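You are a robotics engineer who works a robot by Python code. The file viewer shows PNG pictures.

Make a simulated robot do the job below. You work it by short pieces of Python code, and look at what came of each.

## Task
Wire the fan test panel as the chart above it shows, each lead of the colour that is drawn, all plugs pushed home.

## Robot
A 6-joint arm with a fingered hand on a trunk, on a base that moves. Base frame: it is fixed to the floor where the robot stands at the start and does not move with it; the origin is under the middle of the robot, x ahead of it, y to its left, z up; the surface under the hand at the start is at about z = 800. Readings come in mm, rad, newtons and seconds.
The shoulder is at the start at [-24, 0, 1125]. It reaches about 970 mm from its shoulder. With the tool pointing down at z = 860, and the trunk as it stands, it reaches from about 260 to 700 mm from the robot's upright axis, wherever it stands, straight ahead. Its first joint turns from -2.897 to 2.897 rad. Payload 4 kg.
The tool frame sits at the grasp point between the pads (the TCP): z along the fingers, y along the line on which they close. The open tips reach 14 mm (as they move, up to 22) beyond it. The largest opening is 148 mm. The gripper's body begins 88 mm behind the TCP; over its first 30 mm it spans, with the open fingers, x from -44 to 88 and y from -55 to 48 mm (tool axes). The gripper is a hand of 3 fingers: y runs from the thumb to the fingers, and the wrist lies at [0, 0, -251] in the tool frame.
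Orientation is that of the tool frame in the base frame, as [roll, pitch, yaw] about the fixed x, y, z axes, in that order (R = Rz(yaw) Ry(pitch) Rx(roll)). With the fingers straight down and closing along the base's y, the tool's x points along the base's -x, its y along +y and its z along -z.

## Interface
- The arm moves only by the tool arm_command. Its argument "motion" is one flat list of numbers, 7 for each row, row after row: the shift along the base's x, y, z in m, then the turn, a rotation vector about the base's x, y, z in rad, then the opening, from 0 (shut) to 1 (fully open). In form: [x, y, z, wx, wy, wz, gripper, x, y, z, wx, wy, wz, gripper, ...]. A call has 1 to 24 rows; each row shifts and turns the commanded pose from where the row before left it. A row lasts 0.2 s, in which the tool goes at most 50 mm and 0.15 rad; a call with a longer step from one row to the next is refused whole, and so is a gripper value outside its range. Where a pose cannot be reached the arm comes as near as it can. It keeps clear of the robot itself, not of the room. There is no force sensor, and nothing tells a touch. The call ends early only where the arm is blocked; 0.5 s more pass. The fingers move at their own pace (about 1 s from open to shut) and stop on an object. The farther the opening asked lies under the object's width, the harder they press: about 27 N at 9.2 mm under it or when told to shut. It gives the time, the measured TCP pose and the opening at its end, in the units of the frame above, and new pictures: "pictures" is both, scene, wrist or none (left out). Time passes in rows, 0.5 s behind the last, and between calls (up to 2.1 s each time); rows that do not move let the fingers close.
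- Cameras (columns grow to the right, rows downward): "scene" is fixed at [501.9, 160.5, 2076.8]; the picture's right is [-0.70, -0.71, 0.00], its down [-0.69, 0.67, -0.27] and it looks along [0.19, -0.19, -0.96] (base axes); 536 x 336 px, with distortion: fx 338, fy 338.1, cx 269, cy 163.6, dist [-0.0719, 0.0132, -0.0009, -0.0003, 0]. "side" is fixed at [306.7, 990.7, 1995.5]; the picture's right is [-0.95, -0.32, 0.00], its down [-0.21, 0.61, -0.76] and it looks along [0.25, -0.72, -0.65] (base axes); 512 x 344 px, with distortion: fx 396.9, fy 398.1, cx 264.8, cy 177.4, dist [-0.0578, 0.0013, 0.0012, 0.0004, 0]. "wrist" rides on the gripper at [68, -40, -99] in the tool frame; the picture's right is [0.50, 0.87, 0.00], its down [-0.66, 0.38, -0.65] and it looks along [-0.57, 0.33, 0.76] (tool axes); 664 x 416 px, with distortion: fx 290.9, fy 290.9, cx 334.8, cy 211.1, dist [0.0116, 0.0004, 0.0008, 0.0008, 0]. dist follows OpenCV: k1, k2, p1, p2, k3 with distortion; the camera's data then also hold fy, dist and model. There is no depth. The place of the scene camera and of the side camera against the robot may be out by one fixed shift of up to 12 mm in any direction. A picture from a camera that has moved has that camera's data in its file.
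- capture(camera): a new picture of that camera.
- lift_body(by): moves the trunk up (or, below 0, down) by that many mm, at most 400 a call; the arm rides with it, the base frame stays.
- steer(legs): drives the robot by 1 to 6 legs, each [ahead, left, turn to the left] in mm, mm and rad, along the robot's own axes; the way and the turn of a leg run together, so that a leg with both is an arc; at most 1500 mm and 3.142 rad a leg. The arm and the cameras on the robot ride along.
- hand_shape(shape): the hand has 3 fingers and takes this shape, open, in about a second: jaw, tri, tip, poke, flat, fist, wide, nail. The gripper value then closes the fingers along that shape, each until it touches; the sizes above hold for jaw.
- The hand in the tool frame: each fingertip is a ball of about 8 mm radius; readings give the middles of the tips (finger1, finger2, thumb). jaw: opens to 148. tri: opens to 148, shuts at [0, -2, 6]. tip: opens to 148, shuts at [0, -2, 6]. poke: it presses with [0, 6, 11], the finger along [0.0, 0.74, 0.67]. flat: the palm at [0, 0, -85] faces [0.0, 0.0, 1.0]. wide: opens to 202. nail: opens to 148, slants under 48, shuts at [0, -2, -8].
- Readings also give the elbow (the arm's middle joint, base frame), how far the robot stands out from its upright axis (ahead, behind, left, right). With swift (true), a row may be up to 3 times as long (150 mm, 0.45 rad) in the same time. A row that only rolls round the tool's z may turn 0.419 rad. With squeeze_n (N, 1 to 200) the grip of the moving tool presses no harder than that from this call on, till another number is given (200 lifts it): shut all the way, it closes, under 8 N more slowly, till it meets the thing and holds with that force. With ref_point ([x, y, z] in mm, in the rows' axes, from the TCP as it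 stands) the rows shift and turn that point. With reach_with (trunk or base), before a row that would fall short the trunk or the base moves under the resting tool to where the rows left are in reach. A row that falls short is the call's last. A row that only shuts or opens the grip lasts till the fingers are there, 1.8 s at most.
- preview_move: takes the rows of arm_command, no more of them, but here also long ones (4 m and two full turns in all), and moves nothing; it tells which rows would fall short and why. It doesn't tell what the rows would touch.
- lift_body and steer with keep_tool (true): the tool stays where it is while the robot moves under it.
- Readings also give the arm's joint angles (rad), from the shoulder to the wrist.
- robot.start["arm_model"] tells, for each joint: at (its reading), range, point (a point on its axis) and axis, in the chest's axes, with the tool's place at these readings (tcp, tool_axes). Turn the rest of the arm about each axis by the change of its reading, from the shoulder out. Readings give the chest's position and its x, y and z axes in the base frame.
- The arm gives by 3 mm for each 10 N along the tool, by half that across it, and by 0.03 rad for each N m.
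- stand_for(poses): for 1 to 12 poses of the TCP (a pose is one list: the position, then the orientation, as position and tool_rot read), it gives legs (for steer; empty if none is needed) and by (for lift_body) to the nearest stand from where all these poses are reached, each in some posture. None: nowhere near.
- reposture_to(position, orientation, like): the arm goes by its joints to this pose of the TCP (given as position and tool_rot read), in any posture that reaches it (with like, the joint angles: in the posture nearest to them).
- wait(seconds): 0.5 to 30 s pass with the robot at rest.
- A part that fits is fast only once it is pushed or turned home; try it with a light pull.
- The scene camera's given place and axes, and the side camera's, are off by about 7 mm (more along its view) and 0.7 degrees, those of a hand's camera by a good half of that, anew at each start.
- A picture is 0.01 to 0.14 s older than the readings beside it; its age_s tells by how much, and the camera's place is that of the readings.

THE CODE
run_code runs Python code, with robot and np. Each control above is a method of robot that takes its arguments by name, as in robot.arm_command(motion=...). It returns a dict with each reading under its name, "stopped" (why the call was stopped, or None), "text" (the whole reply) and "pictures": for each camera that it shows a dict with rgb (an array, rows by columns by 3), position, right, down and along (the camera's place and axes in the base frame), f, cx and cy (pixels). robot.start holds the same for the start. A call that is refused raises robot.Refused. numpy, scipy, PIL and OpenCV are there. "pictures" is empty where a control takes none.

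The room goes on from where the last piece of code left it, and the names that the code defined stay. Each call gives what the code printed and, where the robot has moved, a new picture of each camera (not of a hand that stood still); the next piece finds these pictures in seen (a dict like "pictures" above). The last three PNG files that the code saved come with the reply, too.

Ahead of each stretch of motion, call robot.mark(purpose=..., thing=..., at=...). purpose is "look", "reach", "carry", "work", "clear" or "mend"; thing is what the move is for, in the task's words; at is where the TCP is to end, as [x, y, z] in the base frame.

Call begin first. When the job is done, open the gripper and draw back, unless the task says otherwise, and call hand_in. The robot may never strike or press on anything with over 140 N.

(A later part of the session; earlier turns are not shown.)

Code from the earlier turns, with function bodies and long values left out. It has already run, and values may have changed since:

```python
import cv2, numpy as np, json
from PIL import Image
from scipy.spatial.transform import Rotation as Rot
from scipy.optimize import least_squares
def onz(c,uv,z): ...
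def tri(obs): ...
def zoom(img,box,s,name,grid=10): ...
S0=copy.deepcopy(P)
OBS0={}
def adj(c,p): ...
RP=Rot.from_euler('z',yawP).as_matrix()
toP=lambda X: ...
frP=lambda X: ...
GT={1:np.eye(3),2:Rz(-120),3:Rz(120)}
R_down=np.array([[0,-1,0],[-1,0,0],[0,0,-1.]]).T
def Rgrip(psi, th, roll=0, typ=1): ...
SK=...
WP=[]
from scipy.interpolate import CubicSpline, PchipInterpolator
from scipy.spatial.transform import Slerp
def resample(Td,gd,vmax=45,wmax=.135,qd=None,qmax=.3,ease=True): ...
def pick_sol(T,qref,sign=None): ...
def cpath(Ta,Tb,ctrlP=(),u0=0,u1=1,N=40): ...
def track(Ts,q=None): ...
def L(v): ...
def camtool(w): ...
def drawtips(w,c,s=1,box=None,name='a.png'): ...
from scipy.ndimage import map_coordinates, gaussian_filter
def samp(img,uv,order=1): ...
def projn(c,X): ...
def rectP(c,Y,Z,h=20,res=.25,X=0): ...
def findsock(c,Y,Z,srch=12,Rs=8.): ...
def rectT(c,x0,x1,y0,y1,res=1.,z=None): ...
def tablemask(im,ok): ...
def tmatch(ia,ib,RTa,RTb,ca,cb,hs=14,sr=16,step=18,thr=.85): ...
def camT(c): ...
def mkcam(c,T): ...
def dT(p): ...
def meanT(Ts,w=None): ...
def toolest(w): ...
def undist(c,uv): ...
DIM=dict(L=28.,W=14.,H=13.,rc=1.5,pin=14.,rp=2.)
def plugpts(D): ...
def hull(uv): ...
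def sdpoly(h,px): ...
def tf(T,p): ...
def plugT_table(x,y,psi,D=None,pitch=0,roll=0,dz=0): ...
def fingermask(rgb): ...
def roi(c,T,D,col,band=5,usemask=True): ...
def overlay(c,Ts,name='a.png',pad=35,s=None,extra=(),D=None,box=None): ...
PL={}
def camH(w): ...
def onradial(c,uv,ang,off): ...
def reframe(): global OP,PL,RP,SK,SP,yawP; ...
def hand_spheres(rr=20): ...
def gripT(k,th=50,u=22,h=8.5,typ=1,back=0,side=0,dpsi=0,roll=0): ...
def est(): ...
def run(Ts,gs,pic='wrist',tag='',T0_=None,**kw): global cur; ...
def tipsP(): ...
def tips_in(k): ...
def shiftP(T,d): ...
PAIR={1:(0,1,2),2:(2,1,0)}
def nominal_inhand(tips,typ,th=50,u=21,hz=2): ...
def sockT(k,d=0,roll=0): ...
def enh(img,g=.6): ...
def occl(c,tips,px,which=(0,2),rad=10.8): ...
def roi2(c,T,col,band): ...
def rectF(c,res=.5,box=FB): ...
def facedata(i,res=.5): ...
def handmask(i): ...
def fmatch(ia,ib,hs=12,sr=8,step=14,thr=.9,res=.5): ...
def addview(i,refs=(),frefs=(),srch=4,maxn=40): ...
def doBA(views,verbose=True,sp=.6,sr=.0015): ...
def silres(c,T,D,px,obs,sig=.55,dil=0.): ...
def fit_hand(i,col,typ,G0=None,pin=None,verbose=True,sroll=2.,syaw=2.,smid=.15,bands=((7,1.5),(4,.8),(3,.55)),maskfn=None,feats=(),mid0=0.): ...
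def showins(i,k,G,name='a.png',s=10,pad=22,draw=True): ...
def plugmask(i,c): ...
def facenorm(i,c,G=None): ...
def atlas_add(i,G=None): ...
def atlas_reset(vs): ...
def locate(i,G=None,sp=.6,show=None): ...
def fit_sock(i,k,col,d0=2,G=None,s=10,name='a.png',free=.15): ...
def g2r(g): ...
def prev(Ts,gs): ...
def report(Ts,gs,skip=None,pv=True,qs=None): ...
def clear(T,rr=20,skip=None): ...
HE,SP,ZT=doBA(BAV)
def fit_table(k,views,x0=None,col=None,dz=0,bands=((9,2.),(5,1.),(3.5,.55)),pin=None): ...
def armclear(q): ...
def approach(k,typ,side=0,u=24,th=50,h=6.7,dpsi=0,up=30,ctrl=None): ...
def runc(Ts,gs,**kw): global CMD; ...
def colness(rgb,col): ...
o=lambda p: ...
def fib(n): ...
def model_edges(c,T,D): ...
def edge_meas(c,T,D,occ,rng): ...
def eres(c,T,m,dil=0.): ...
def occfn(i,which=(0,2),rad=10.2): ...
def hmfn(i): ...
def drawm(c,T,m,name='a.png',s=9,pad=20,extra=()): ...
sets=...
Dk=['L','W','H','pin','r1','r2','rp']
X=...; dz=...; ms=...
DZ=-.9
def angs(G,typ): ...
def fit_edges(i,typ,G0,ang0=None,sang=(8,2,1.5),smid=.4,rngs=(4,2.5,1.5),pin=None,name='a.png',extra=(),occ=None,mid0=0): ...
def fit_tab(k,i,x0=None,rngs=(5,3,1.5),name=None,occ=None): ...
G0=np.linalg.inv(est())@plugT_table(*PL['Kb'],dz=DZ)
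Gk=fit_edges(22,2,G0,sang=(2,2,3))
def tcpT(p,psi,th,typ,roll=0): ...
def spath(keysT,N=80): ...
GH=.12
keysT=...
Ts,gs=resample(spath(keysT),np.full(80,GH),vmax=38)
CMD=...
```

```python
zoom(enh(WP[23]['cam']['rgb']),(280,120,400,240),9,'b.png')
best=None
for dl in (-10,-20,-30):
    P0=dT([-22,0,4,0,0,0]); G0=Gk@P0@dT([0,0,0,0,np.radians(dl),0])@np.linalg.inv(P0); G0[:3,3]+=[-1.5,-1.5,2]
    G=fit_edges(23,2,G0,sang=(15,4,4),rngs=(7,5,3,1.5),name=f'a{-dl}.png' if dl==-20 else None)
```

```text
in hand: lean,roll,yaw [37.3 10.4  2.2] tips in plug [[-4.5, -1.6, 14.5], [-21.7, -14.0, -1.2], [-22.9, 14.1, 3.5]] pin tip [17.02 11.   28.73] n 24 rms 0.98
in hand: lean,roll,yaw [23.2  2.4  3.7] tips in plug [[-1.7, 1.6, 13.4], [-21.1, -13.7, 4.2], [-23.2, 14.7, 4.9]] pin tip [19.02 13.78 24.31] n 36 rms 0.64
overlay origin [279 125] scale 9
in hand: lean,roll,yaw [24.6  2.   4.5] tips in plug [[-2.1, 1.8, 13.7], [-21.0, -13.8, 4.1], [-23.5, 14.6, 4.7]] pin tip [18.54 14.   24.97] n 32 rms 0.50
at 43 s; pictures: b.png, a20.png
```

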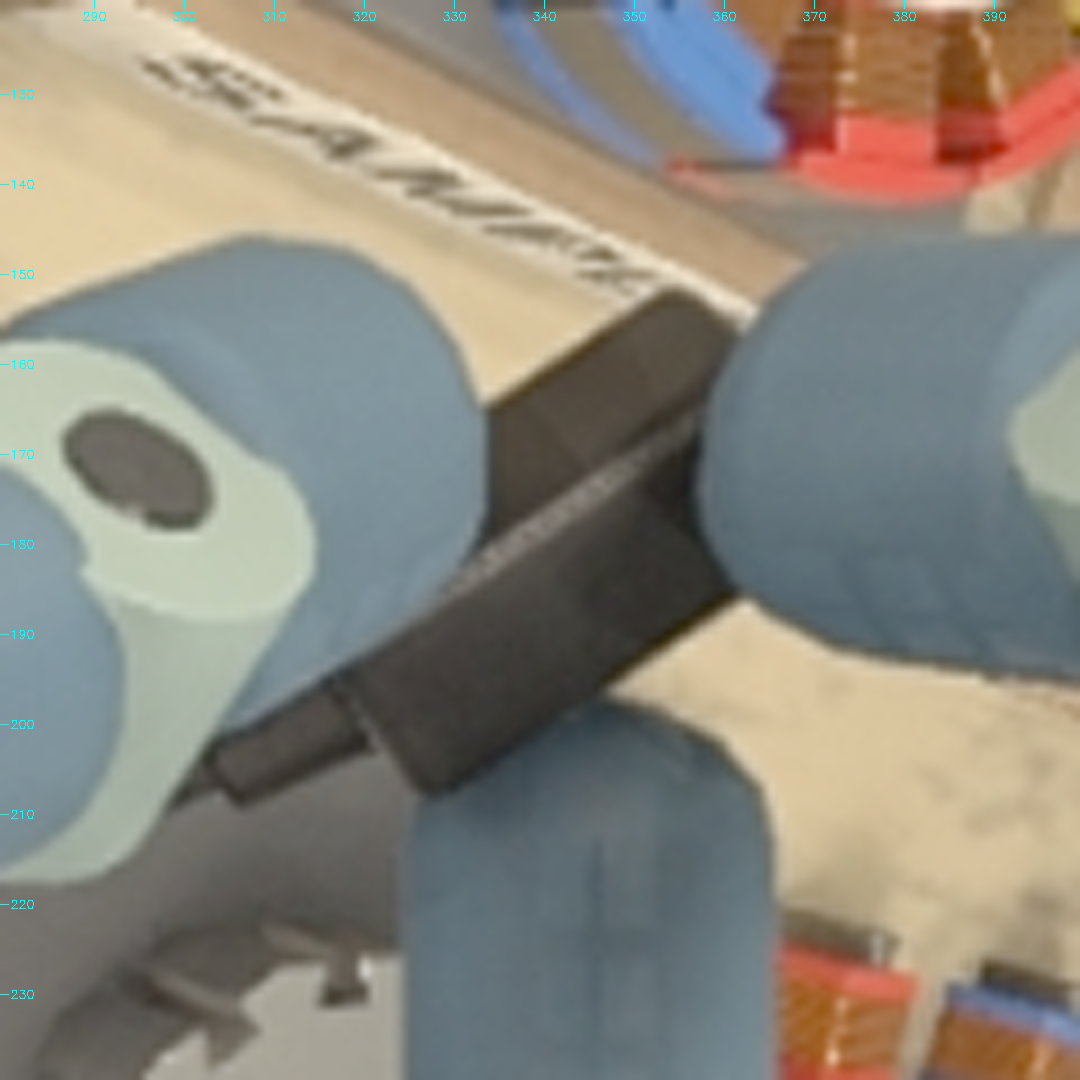

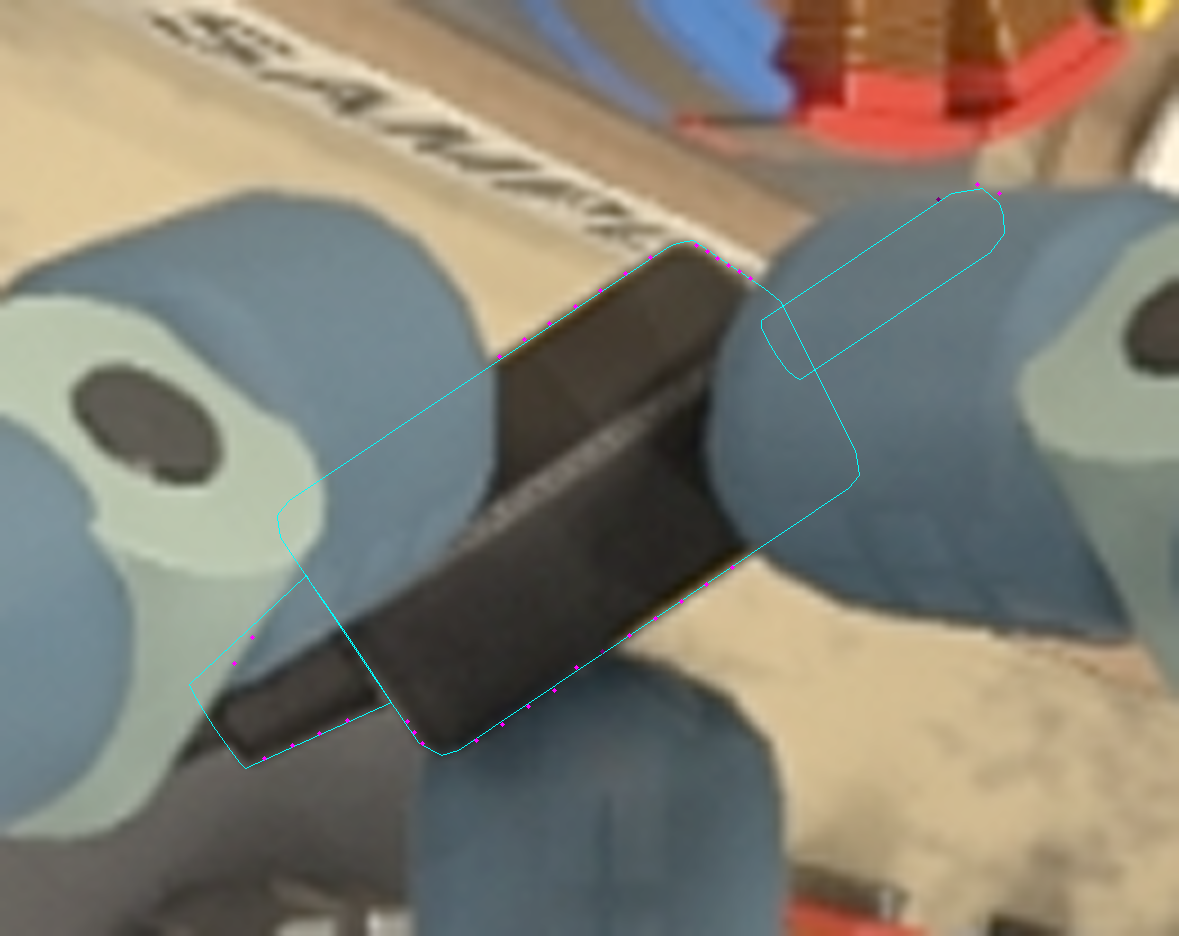

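```python
GH=.045
i=runc([CMD,CMD],[GH,GH],tag='resqueeze')
zoom(enh(WP[i]['cam']['rgb']),(280,120,400,240),9,'b.png')
for dl in (0,-10):
    P0=dT([-22,0,4,0,0,0]); G0=Gk@P0@dT([0,0,0,0,np.radians(dl),0])@np.linalg.inv(P0)
    G=fit_edges(i,2,G0,sang=(15,4,4),rngs=(7,5,3,1.5),name=f'a{-dl}.png')
```

```text
view 24 t 43.8 TCP_P [-157.9 -333.3 1069.5] err [ 2.1  1.7 -0.5] [-0.27 -0.28 -0.15] q [39.  5. 86. 20. 33. 44.] w 14.3 [[11.7, 5.6, 4.8], [-10.0, 6.6, 5.7], [-0.8, -13.2, 4.6]]
in hand: lean,roll,yaw [34.4 10.  -2.5] tips in plug [[-3.5, -1.6, 13.7], [-18.4, -10.6, 0.8], [-19.7, 11.0, 4.4]] pin tip [17.27  8.91 26.09] n 22 rms 0.69
overlay origin [281 122] scale 9
in hand: lean,roll,yaw [31.1  4.8 -0.3] tips in plug [[-2.8, 0.7, 15.4], [-18.0, -10.0, 4.2], [-20.2, 11.7, 6.0]] pin tip [16.36 10.53 26.54] n 28 rms 0.75
overlay origin [279 124] scale 9
at 44 s; pictures: scene, wrist, side, b.png, a0.png, a10.png
```

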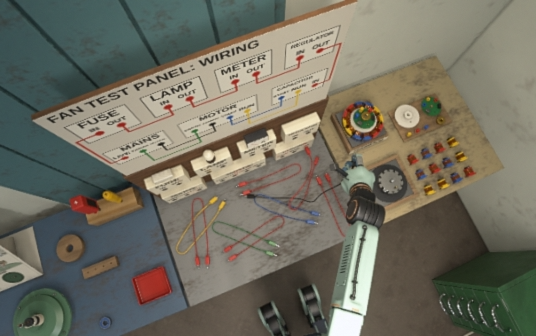

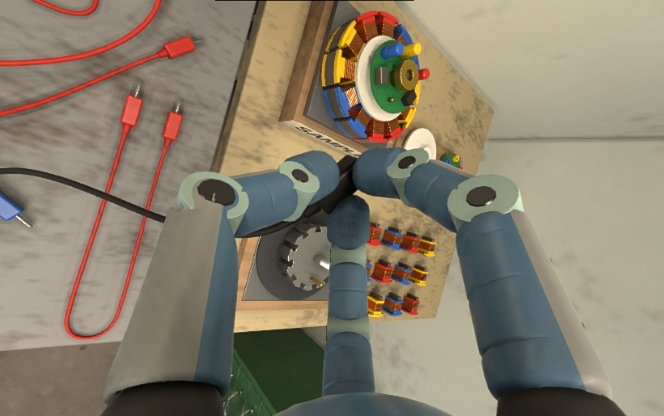

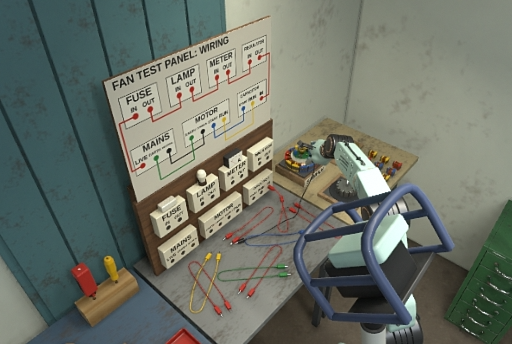

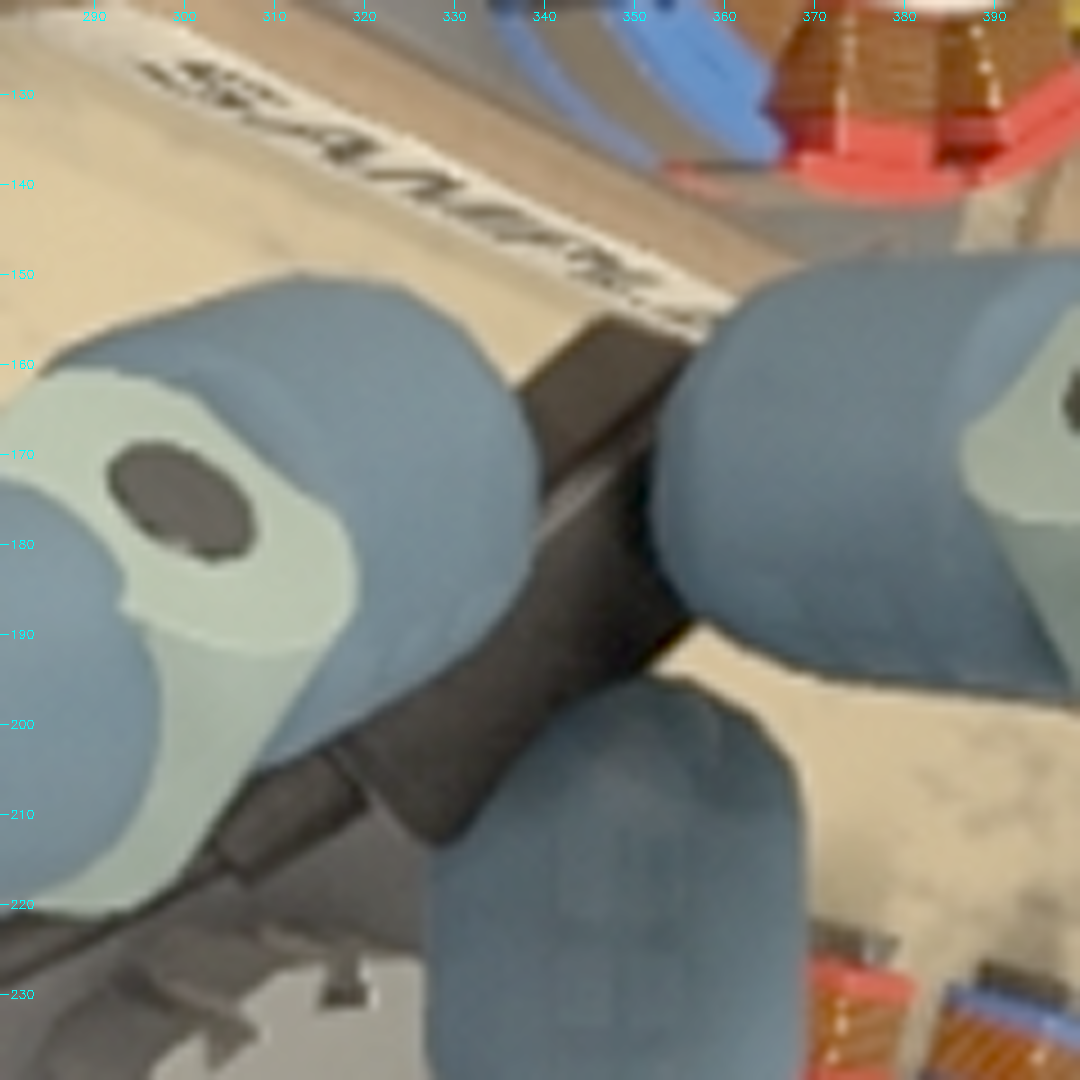

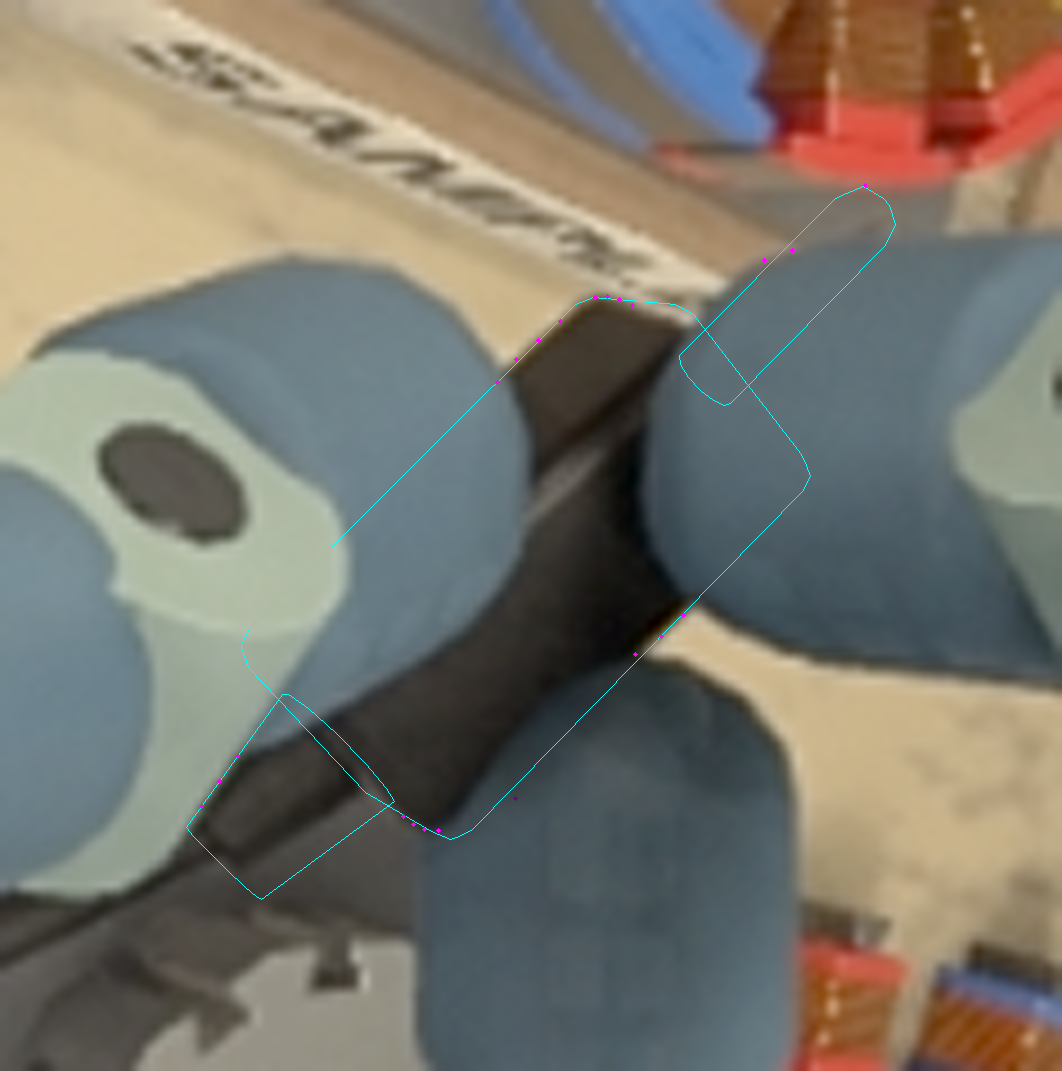

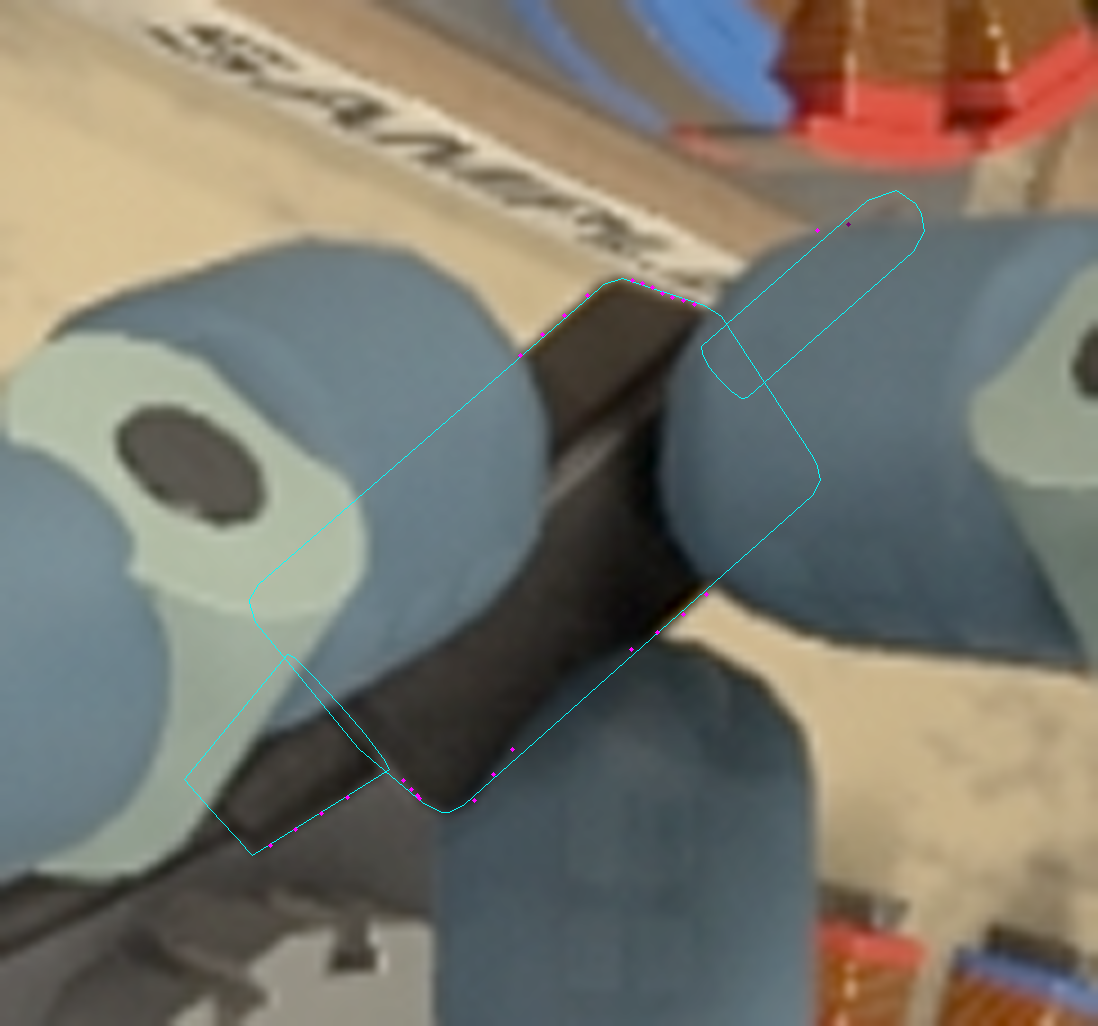

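```python
keysT=[CMD,tcpT([-195,-480,1170],-45,52,2)]
Ts,gs=resample(spath(keysT),np.full(80,GH),vmax=28)
def look2(sb=(190,100,350,290),cb=(200,120,380,270),s=7):
    zoom(robot.capture(camera='side')['pictures']['side']['rgb'],sb,s,'a.png')
    zoom(robot.capture(camera='scene')['pictures']['scene']['rgb'],cb,s,'b.png')
if report(Ts,gs):
    i=runc(Ts,gs,tag='pull2'); look2()
    G=fit_edges(i,2,G,sang=(15,4,4),rngs=(7,5,3,1.5),name='c.png')
```

```text
8 rows; q end [51. 15. 60. 14. 45. 55.] max step [2. 2. 5. 1. 2. 2.] margin [113.  90.  58. 144.  70. 117.]
clear {}
every row is in reach
view 25 t 46.0 TCP_P [-192.5 -479.4 1168.8] err [ 2.5  0.6 -1.2] [ 0.06 -0.03 -0.01] q [51. 15. 60. 14. 45. 55.] w 13.6 [[11.7, 5.6, 4.8], [-10.0, 6.6, 5.7], [-0.8, -13.2, 4.6]]
in hand: lean,roll,yaw [30.4  4.7 -0. ] tips in plug [[-2.3, 0.7, 14.9], [-17.7, -10.2, 4.0], [-19.9, 11.5, 5.7]] pin tip [16.46 10.54 25.85] n 29 rms 0.58
overlay origin [278 125] scale 9
at 46 s; pictures: scene, wrist, side, a.png, b.png, c.png
```

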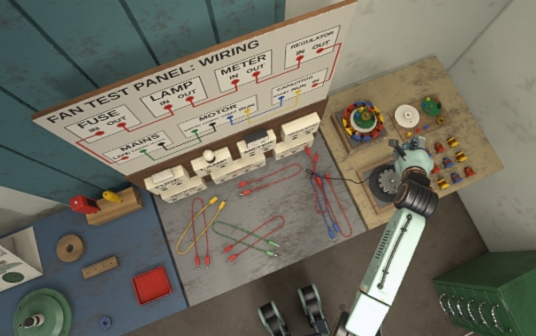

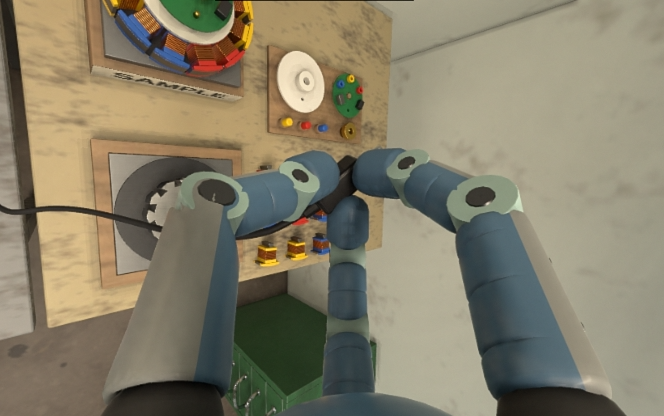

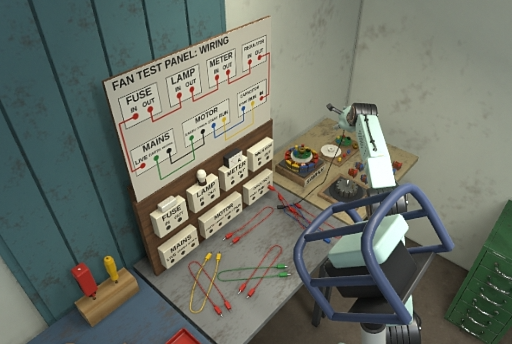

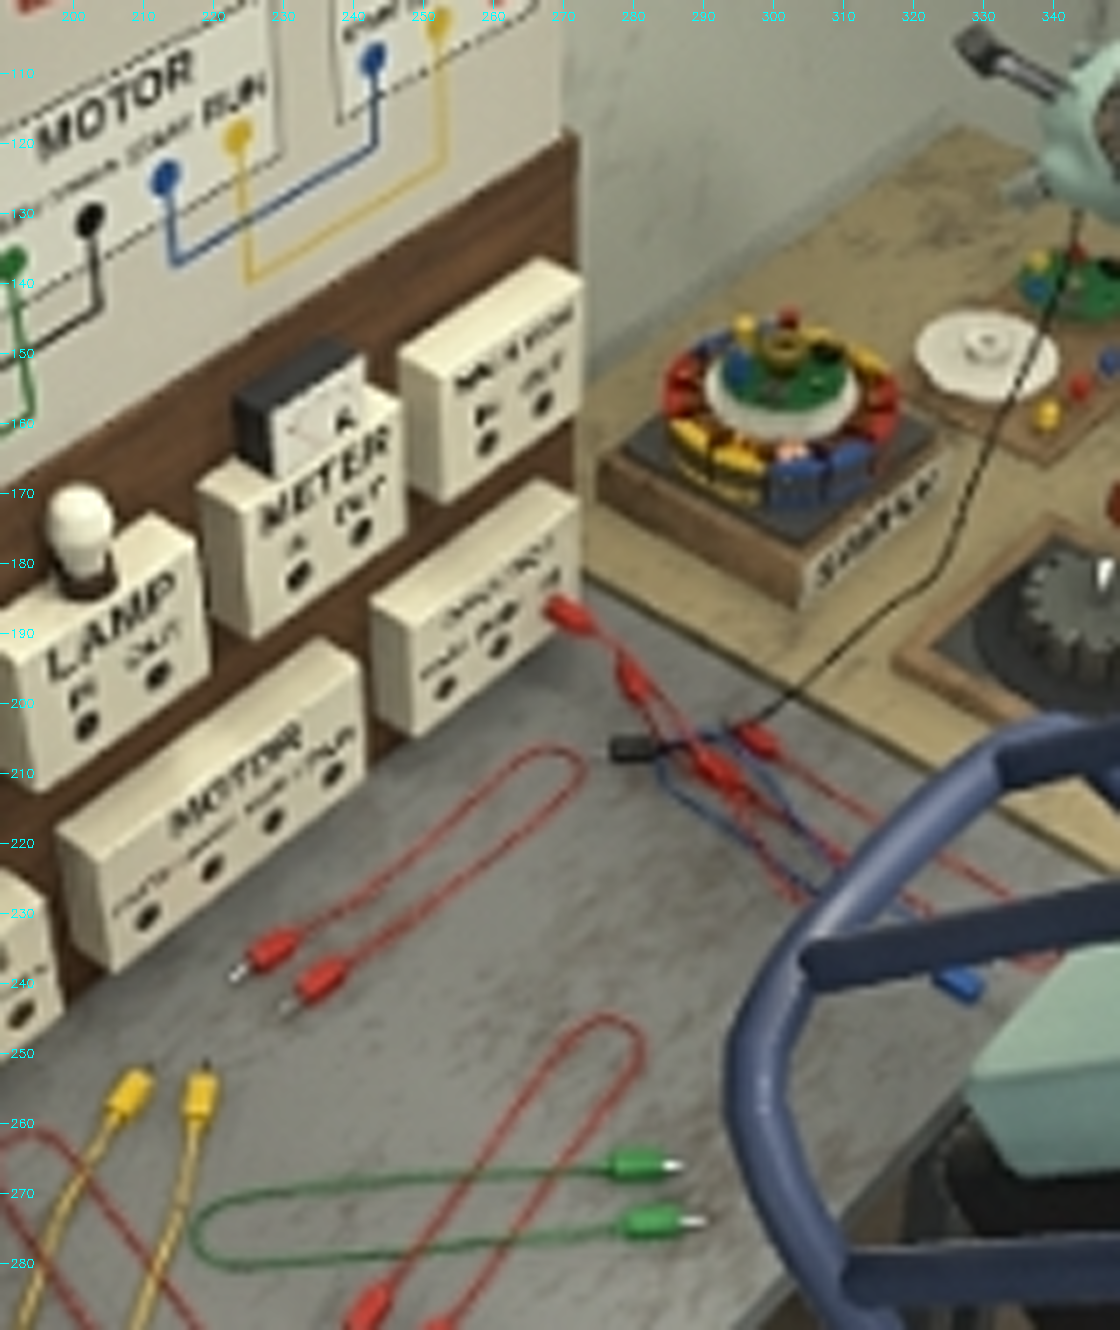

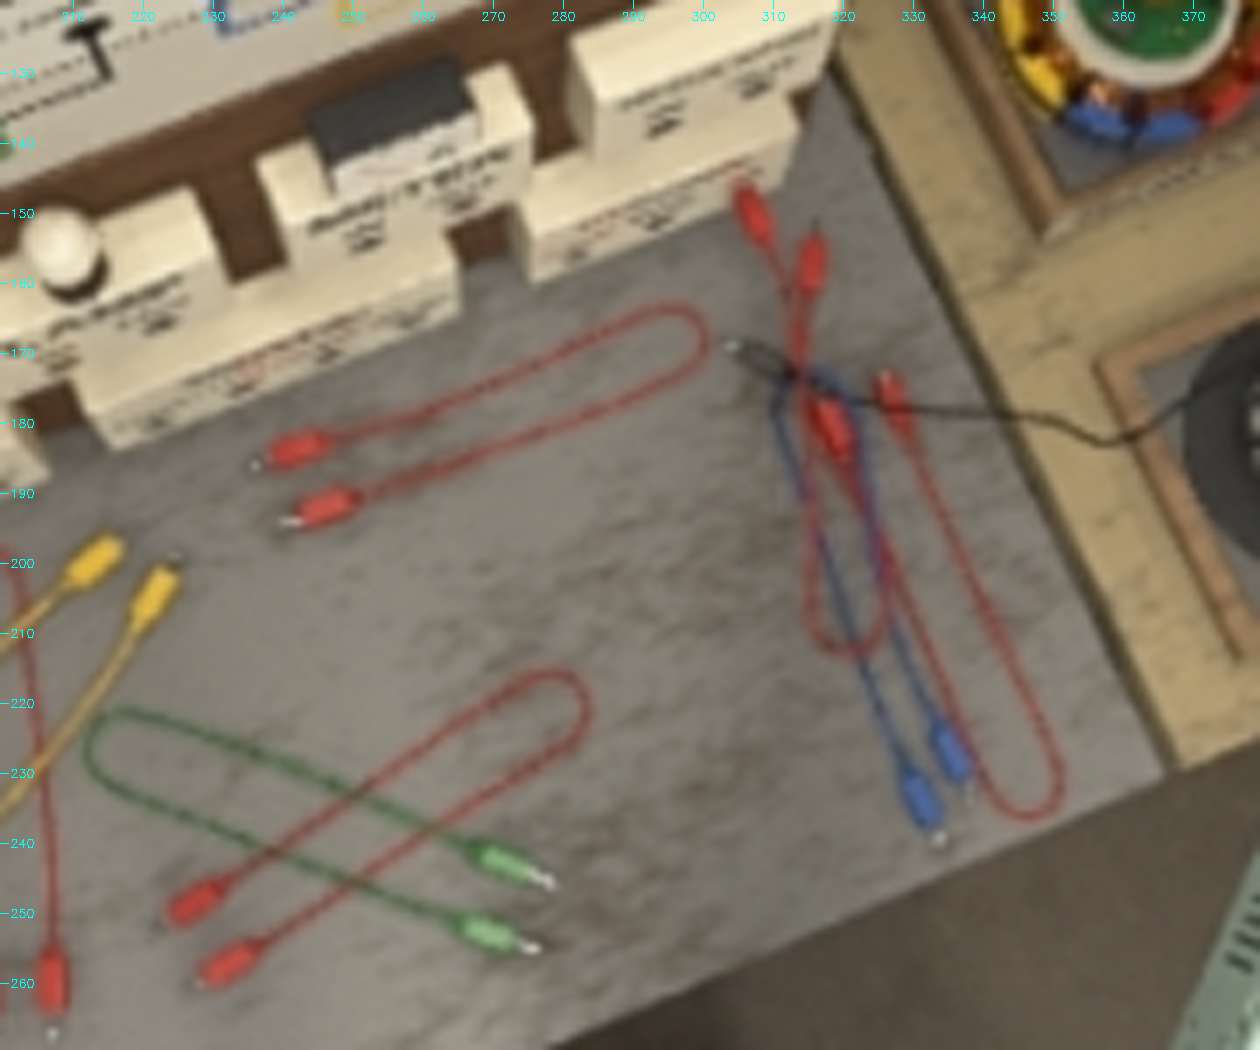

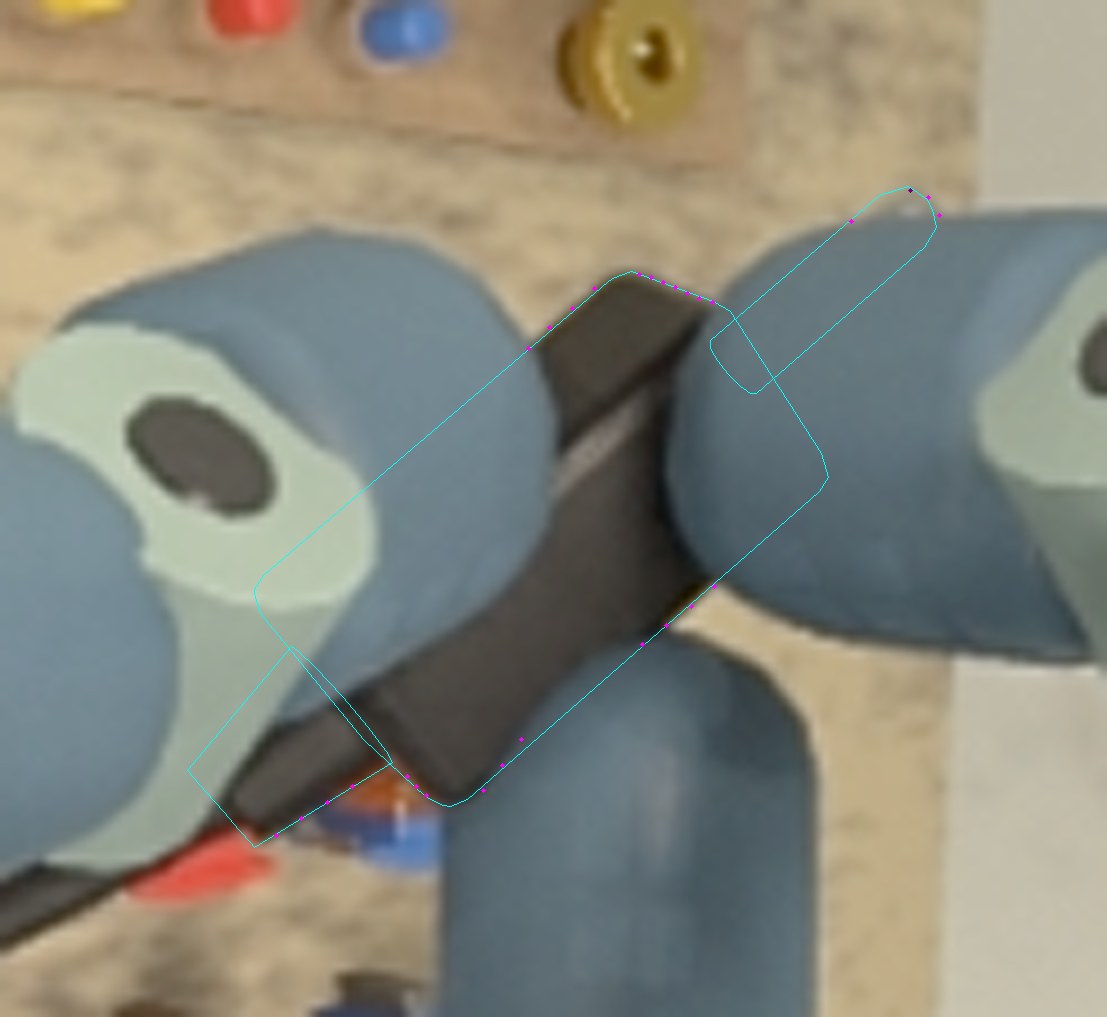

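```python
keysT=[CMD,tcpT([-165,-430,1275],-40,66,2),tcpT([-125,-365,1355],-35,80,2)]
Ts,gs=resample(spath(keysT),np.full(80,GH),vmax=26)
if report(Ts,gs):
    i=runc(Ts,gs,tag='pull3'); look2(sb=(220,40,380,250),s=6)
```

```text
10 rows; q end [41.  5. 59. 14. 25. 55.] max step [2. 1. 0. 1. 3. 1.] margin [113.  89.  57. 147.  71. 117.]
clear {}
every row is in reach
view 26 t 48.7 TCP_P [-123.7 -365.3 1355.3] err [ 1.3 -0.3  0.3] [-0.09  0.09  0.01] q [41.  6. 59. 14. 25. 55.] w 13.4 [[9.5, 6.3, 4.9], [-11.2, 6.8, 5.3], [-0.8, -13.2, 4.6]]
at 50 s; pictures: scene, wrist, side, a.png, b.png
```

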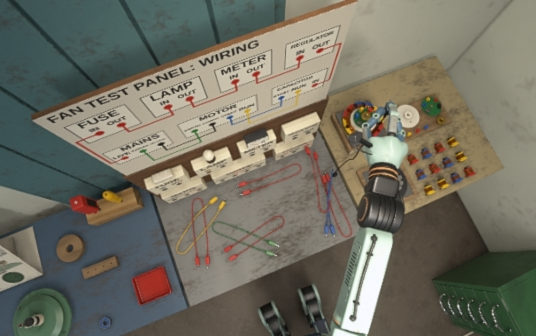

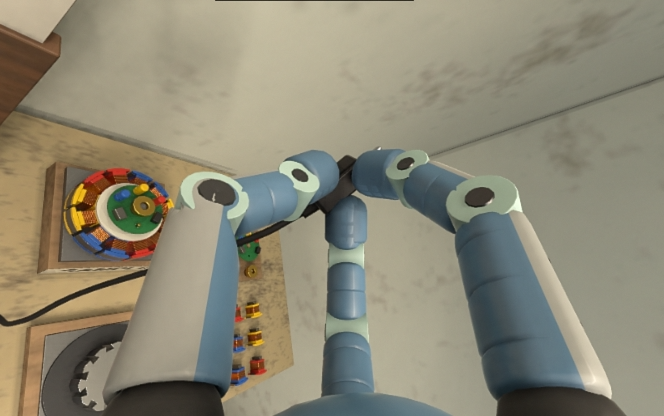

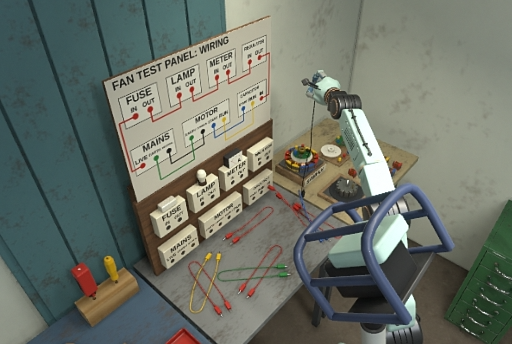

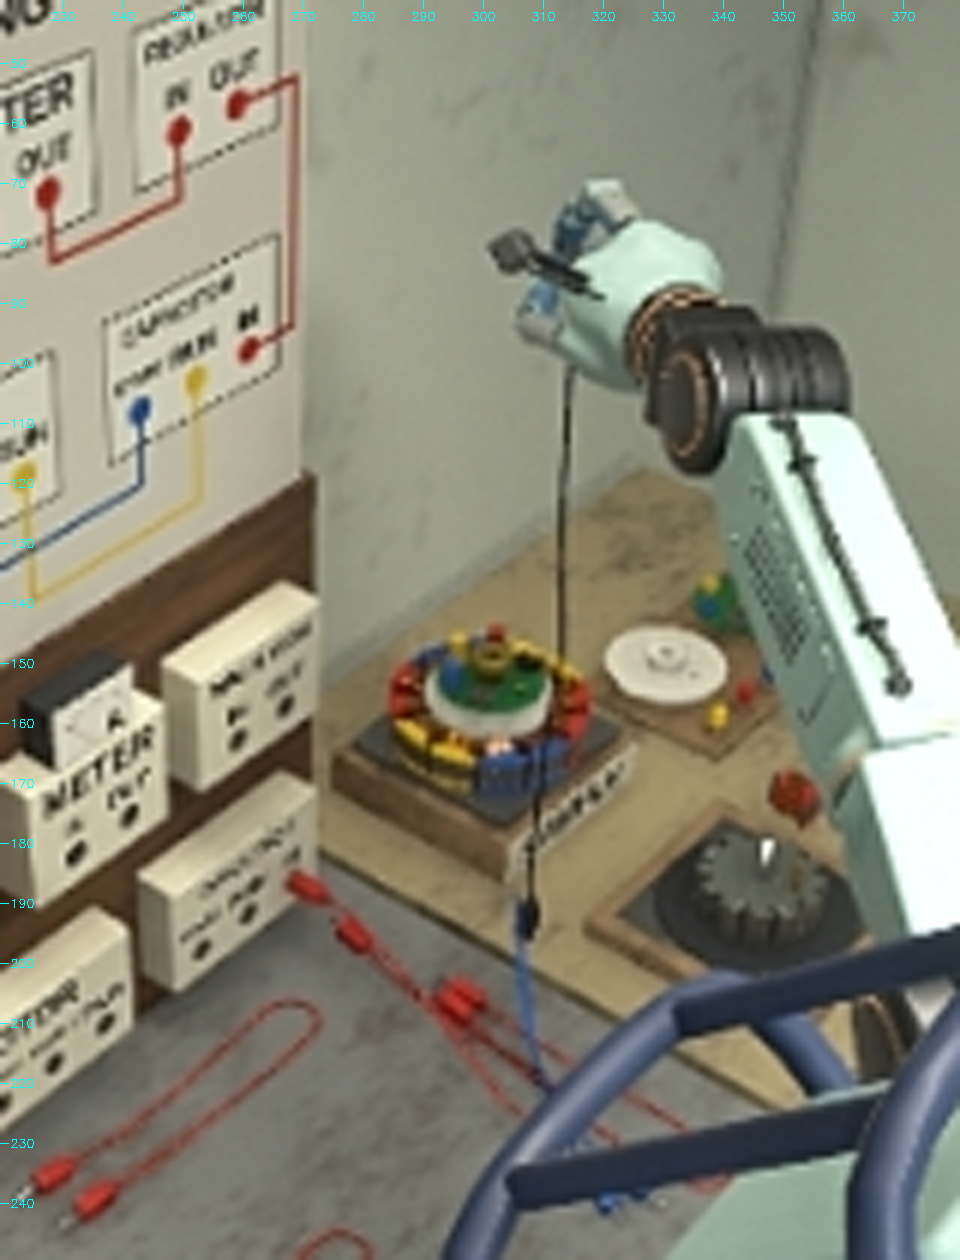

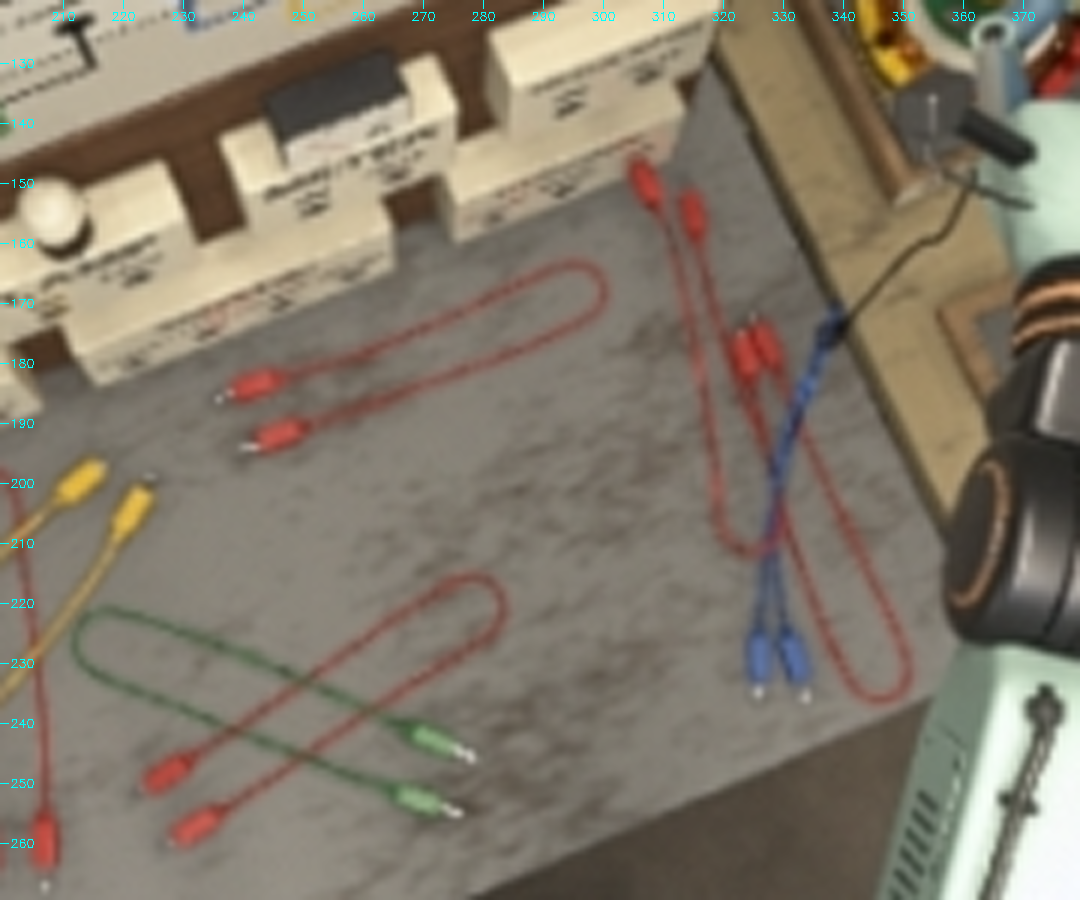

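```python
# recalibrate the fixed cameras against the refined sockets and the start plugs
def calib_fixed():
    global CF
    CF={}
    P0={k:frP([*(v[:2]-13.7*np.array([np.cos(np.radians(v[2])),np.sin(np.radians(v[2]))])),ZT+6.5]) for k,v in dict(R1a=[-114.4,-303.6,-1.3],R1b=[-114,-267.8,-1.5],R2a=[-42.8,-300.2,-54],R2b=[-20.1,-272,-61],R3a=[-24.8,23,82],R3b=[-62,21,87],Ka=[-101,56.8,94],Kb=[-135.3,55.7,100],Ba=[-231,-195.3,-127],Bb=[-257.8,-172.9,-127],R4a=[-234,161.5,100],R4b=[-269.3,155.6,97],Ga=[-281.6,-17,-137],Gb=[-313,3.2,-135],Ya=[-38.9,120.5,-74.6],Yb=[-62.5,99.5,-48],R5a=[-243.8,268,168],R5b=[-255,236,158]).items() for v in [np.array(v)]}
    P0.update({k:frP([0,*SK[k]]) for k in SK})
    for cn in('scene','side'):
        ob=[(P0[k],uv) for k,o in OBS0.items() for c,uv in o if c==cn]; X=np.array([o[0] for o in ob]);U=np.array([o[1] for o in ob])
        s=least_squares(lambda p:np.r_[((projn(adj(S0[cn],p),X)-U)/.3).ravel(),p[:3]/8,p[3:]/.01],np.zeros(6),loss='soft_l1'); CF[cn]=adj(S0[cn],s.x); print(cn,np.round(s.x,3),np.sqrt(np.mean(s.fun**2))*.3)
calib_fixed()
def tri2(a,b): X,r=tri([(CF['scene'],np.array(a,float)),(CF['side'],np.array(b,float))]); return np.round(toP(X)),r
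def sc(uv,h=6): return np.round(toP(onz(CF['scene'],np.array(uv,float),ZT+h)),1)
print('Ka',tri2((338,174),(307,192.5)))
for n,uv in dict(B1=(326,229),B1pin=(326,234.5),B2=(331.5,228.5),B2pin=(333.5,235),Utip=(325,211),R2a=(314.5,155)).items(): print(n,sc(uv))
zoom(robot.capture(camera='side')['pictures']['side']['rgb'],(285,175,335,245),16,'a.png',5)
zoom(robot.capture(camera='scene')['pictures']['scene']['rgb'],(305,160,355,240),14,'b.png',5)
```

```text
scene [-4.934 -5.442 -2.949  0.007 -0.008 -0.007] 0.2795144530848464
side [-2.291e+00 -3.871e+00 -5.570e+00  2.000e-03 -1.000e-03 -5.000e-03] 0.22295225575497377
Ka (array([-147., -332.,  872.]), [array([1.2, 0.7]), array([-1.2, -0.1])])
B1 [-305.9 -215.6  806.3]
B1pin [-324.2 -207.2  806.3]
B2 [-312.2 -235.2  806.3]
B2pin [-336.7 -232.   806.3]
Utip [-243.7 -240.3  806.3]
R2a [ -28.2 -295.1  806.3]
at 52 s; pictures: a.png, b.png
```

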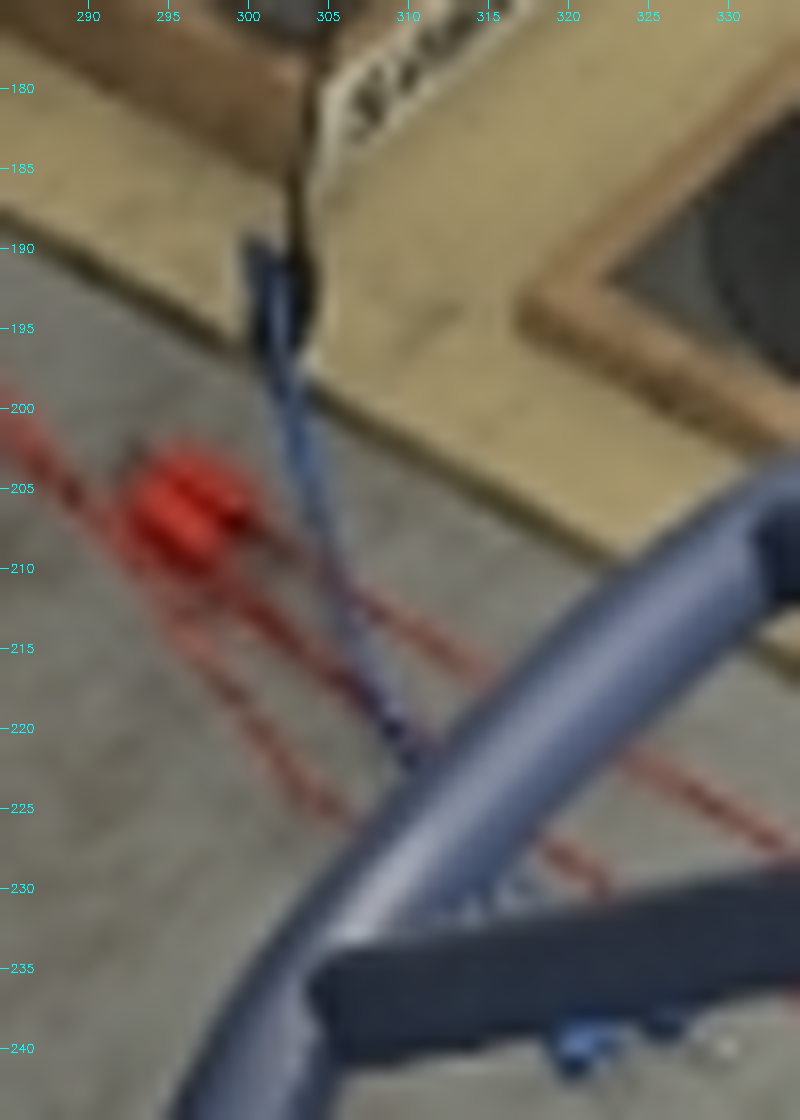

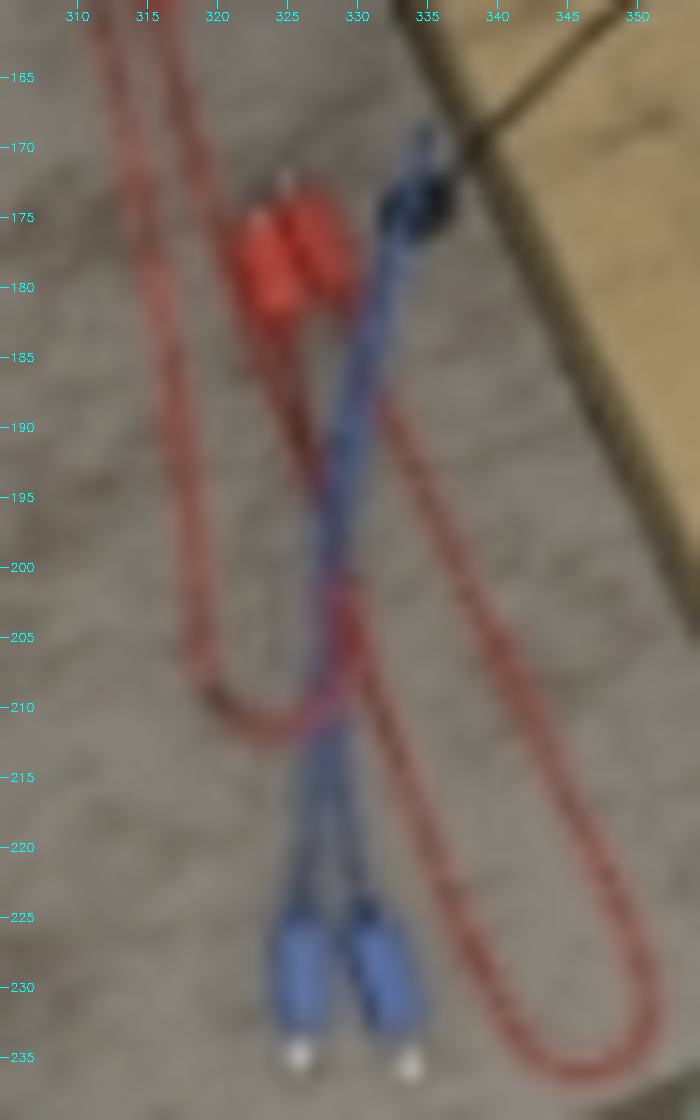

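```python
d=np.array([-.69,-.72,0]); B0=shiftP(CMD,[-15,15,10])
Ts=[shiftP(B0,d*a) for a in (25,-30,30,-30,30,-20,0)]
print(prev(Ts,[GH]*7))
robot.mark(purpose='mend',thing='black lead, shake off the blue loop',at=L(B0[:3,3]))
i=runc(Ts,[GH]*7,tag='shake',swift=True); look2(sb=(220,40,380,250),s=6)
```

```text
every row is in reach
view 27 t 54.2 TCP_P [-141.1 -351.  1365. ] err [-1.1 -1.   0. ] [-0.05  0.1   0.09] q [41.  2. 62. 15. 26. 54.] w 13.8 [[9.7, 4.8, 3.7], [-11.8, 6.3, 4.9], [-0.8, -13.2, 4.6]]
at 56 s; pictures: scene, wrist, side, a.png, b.png
```

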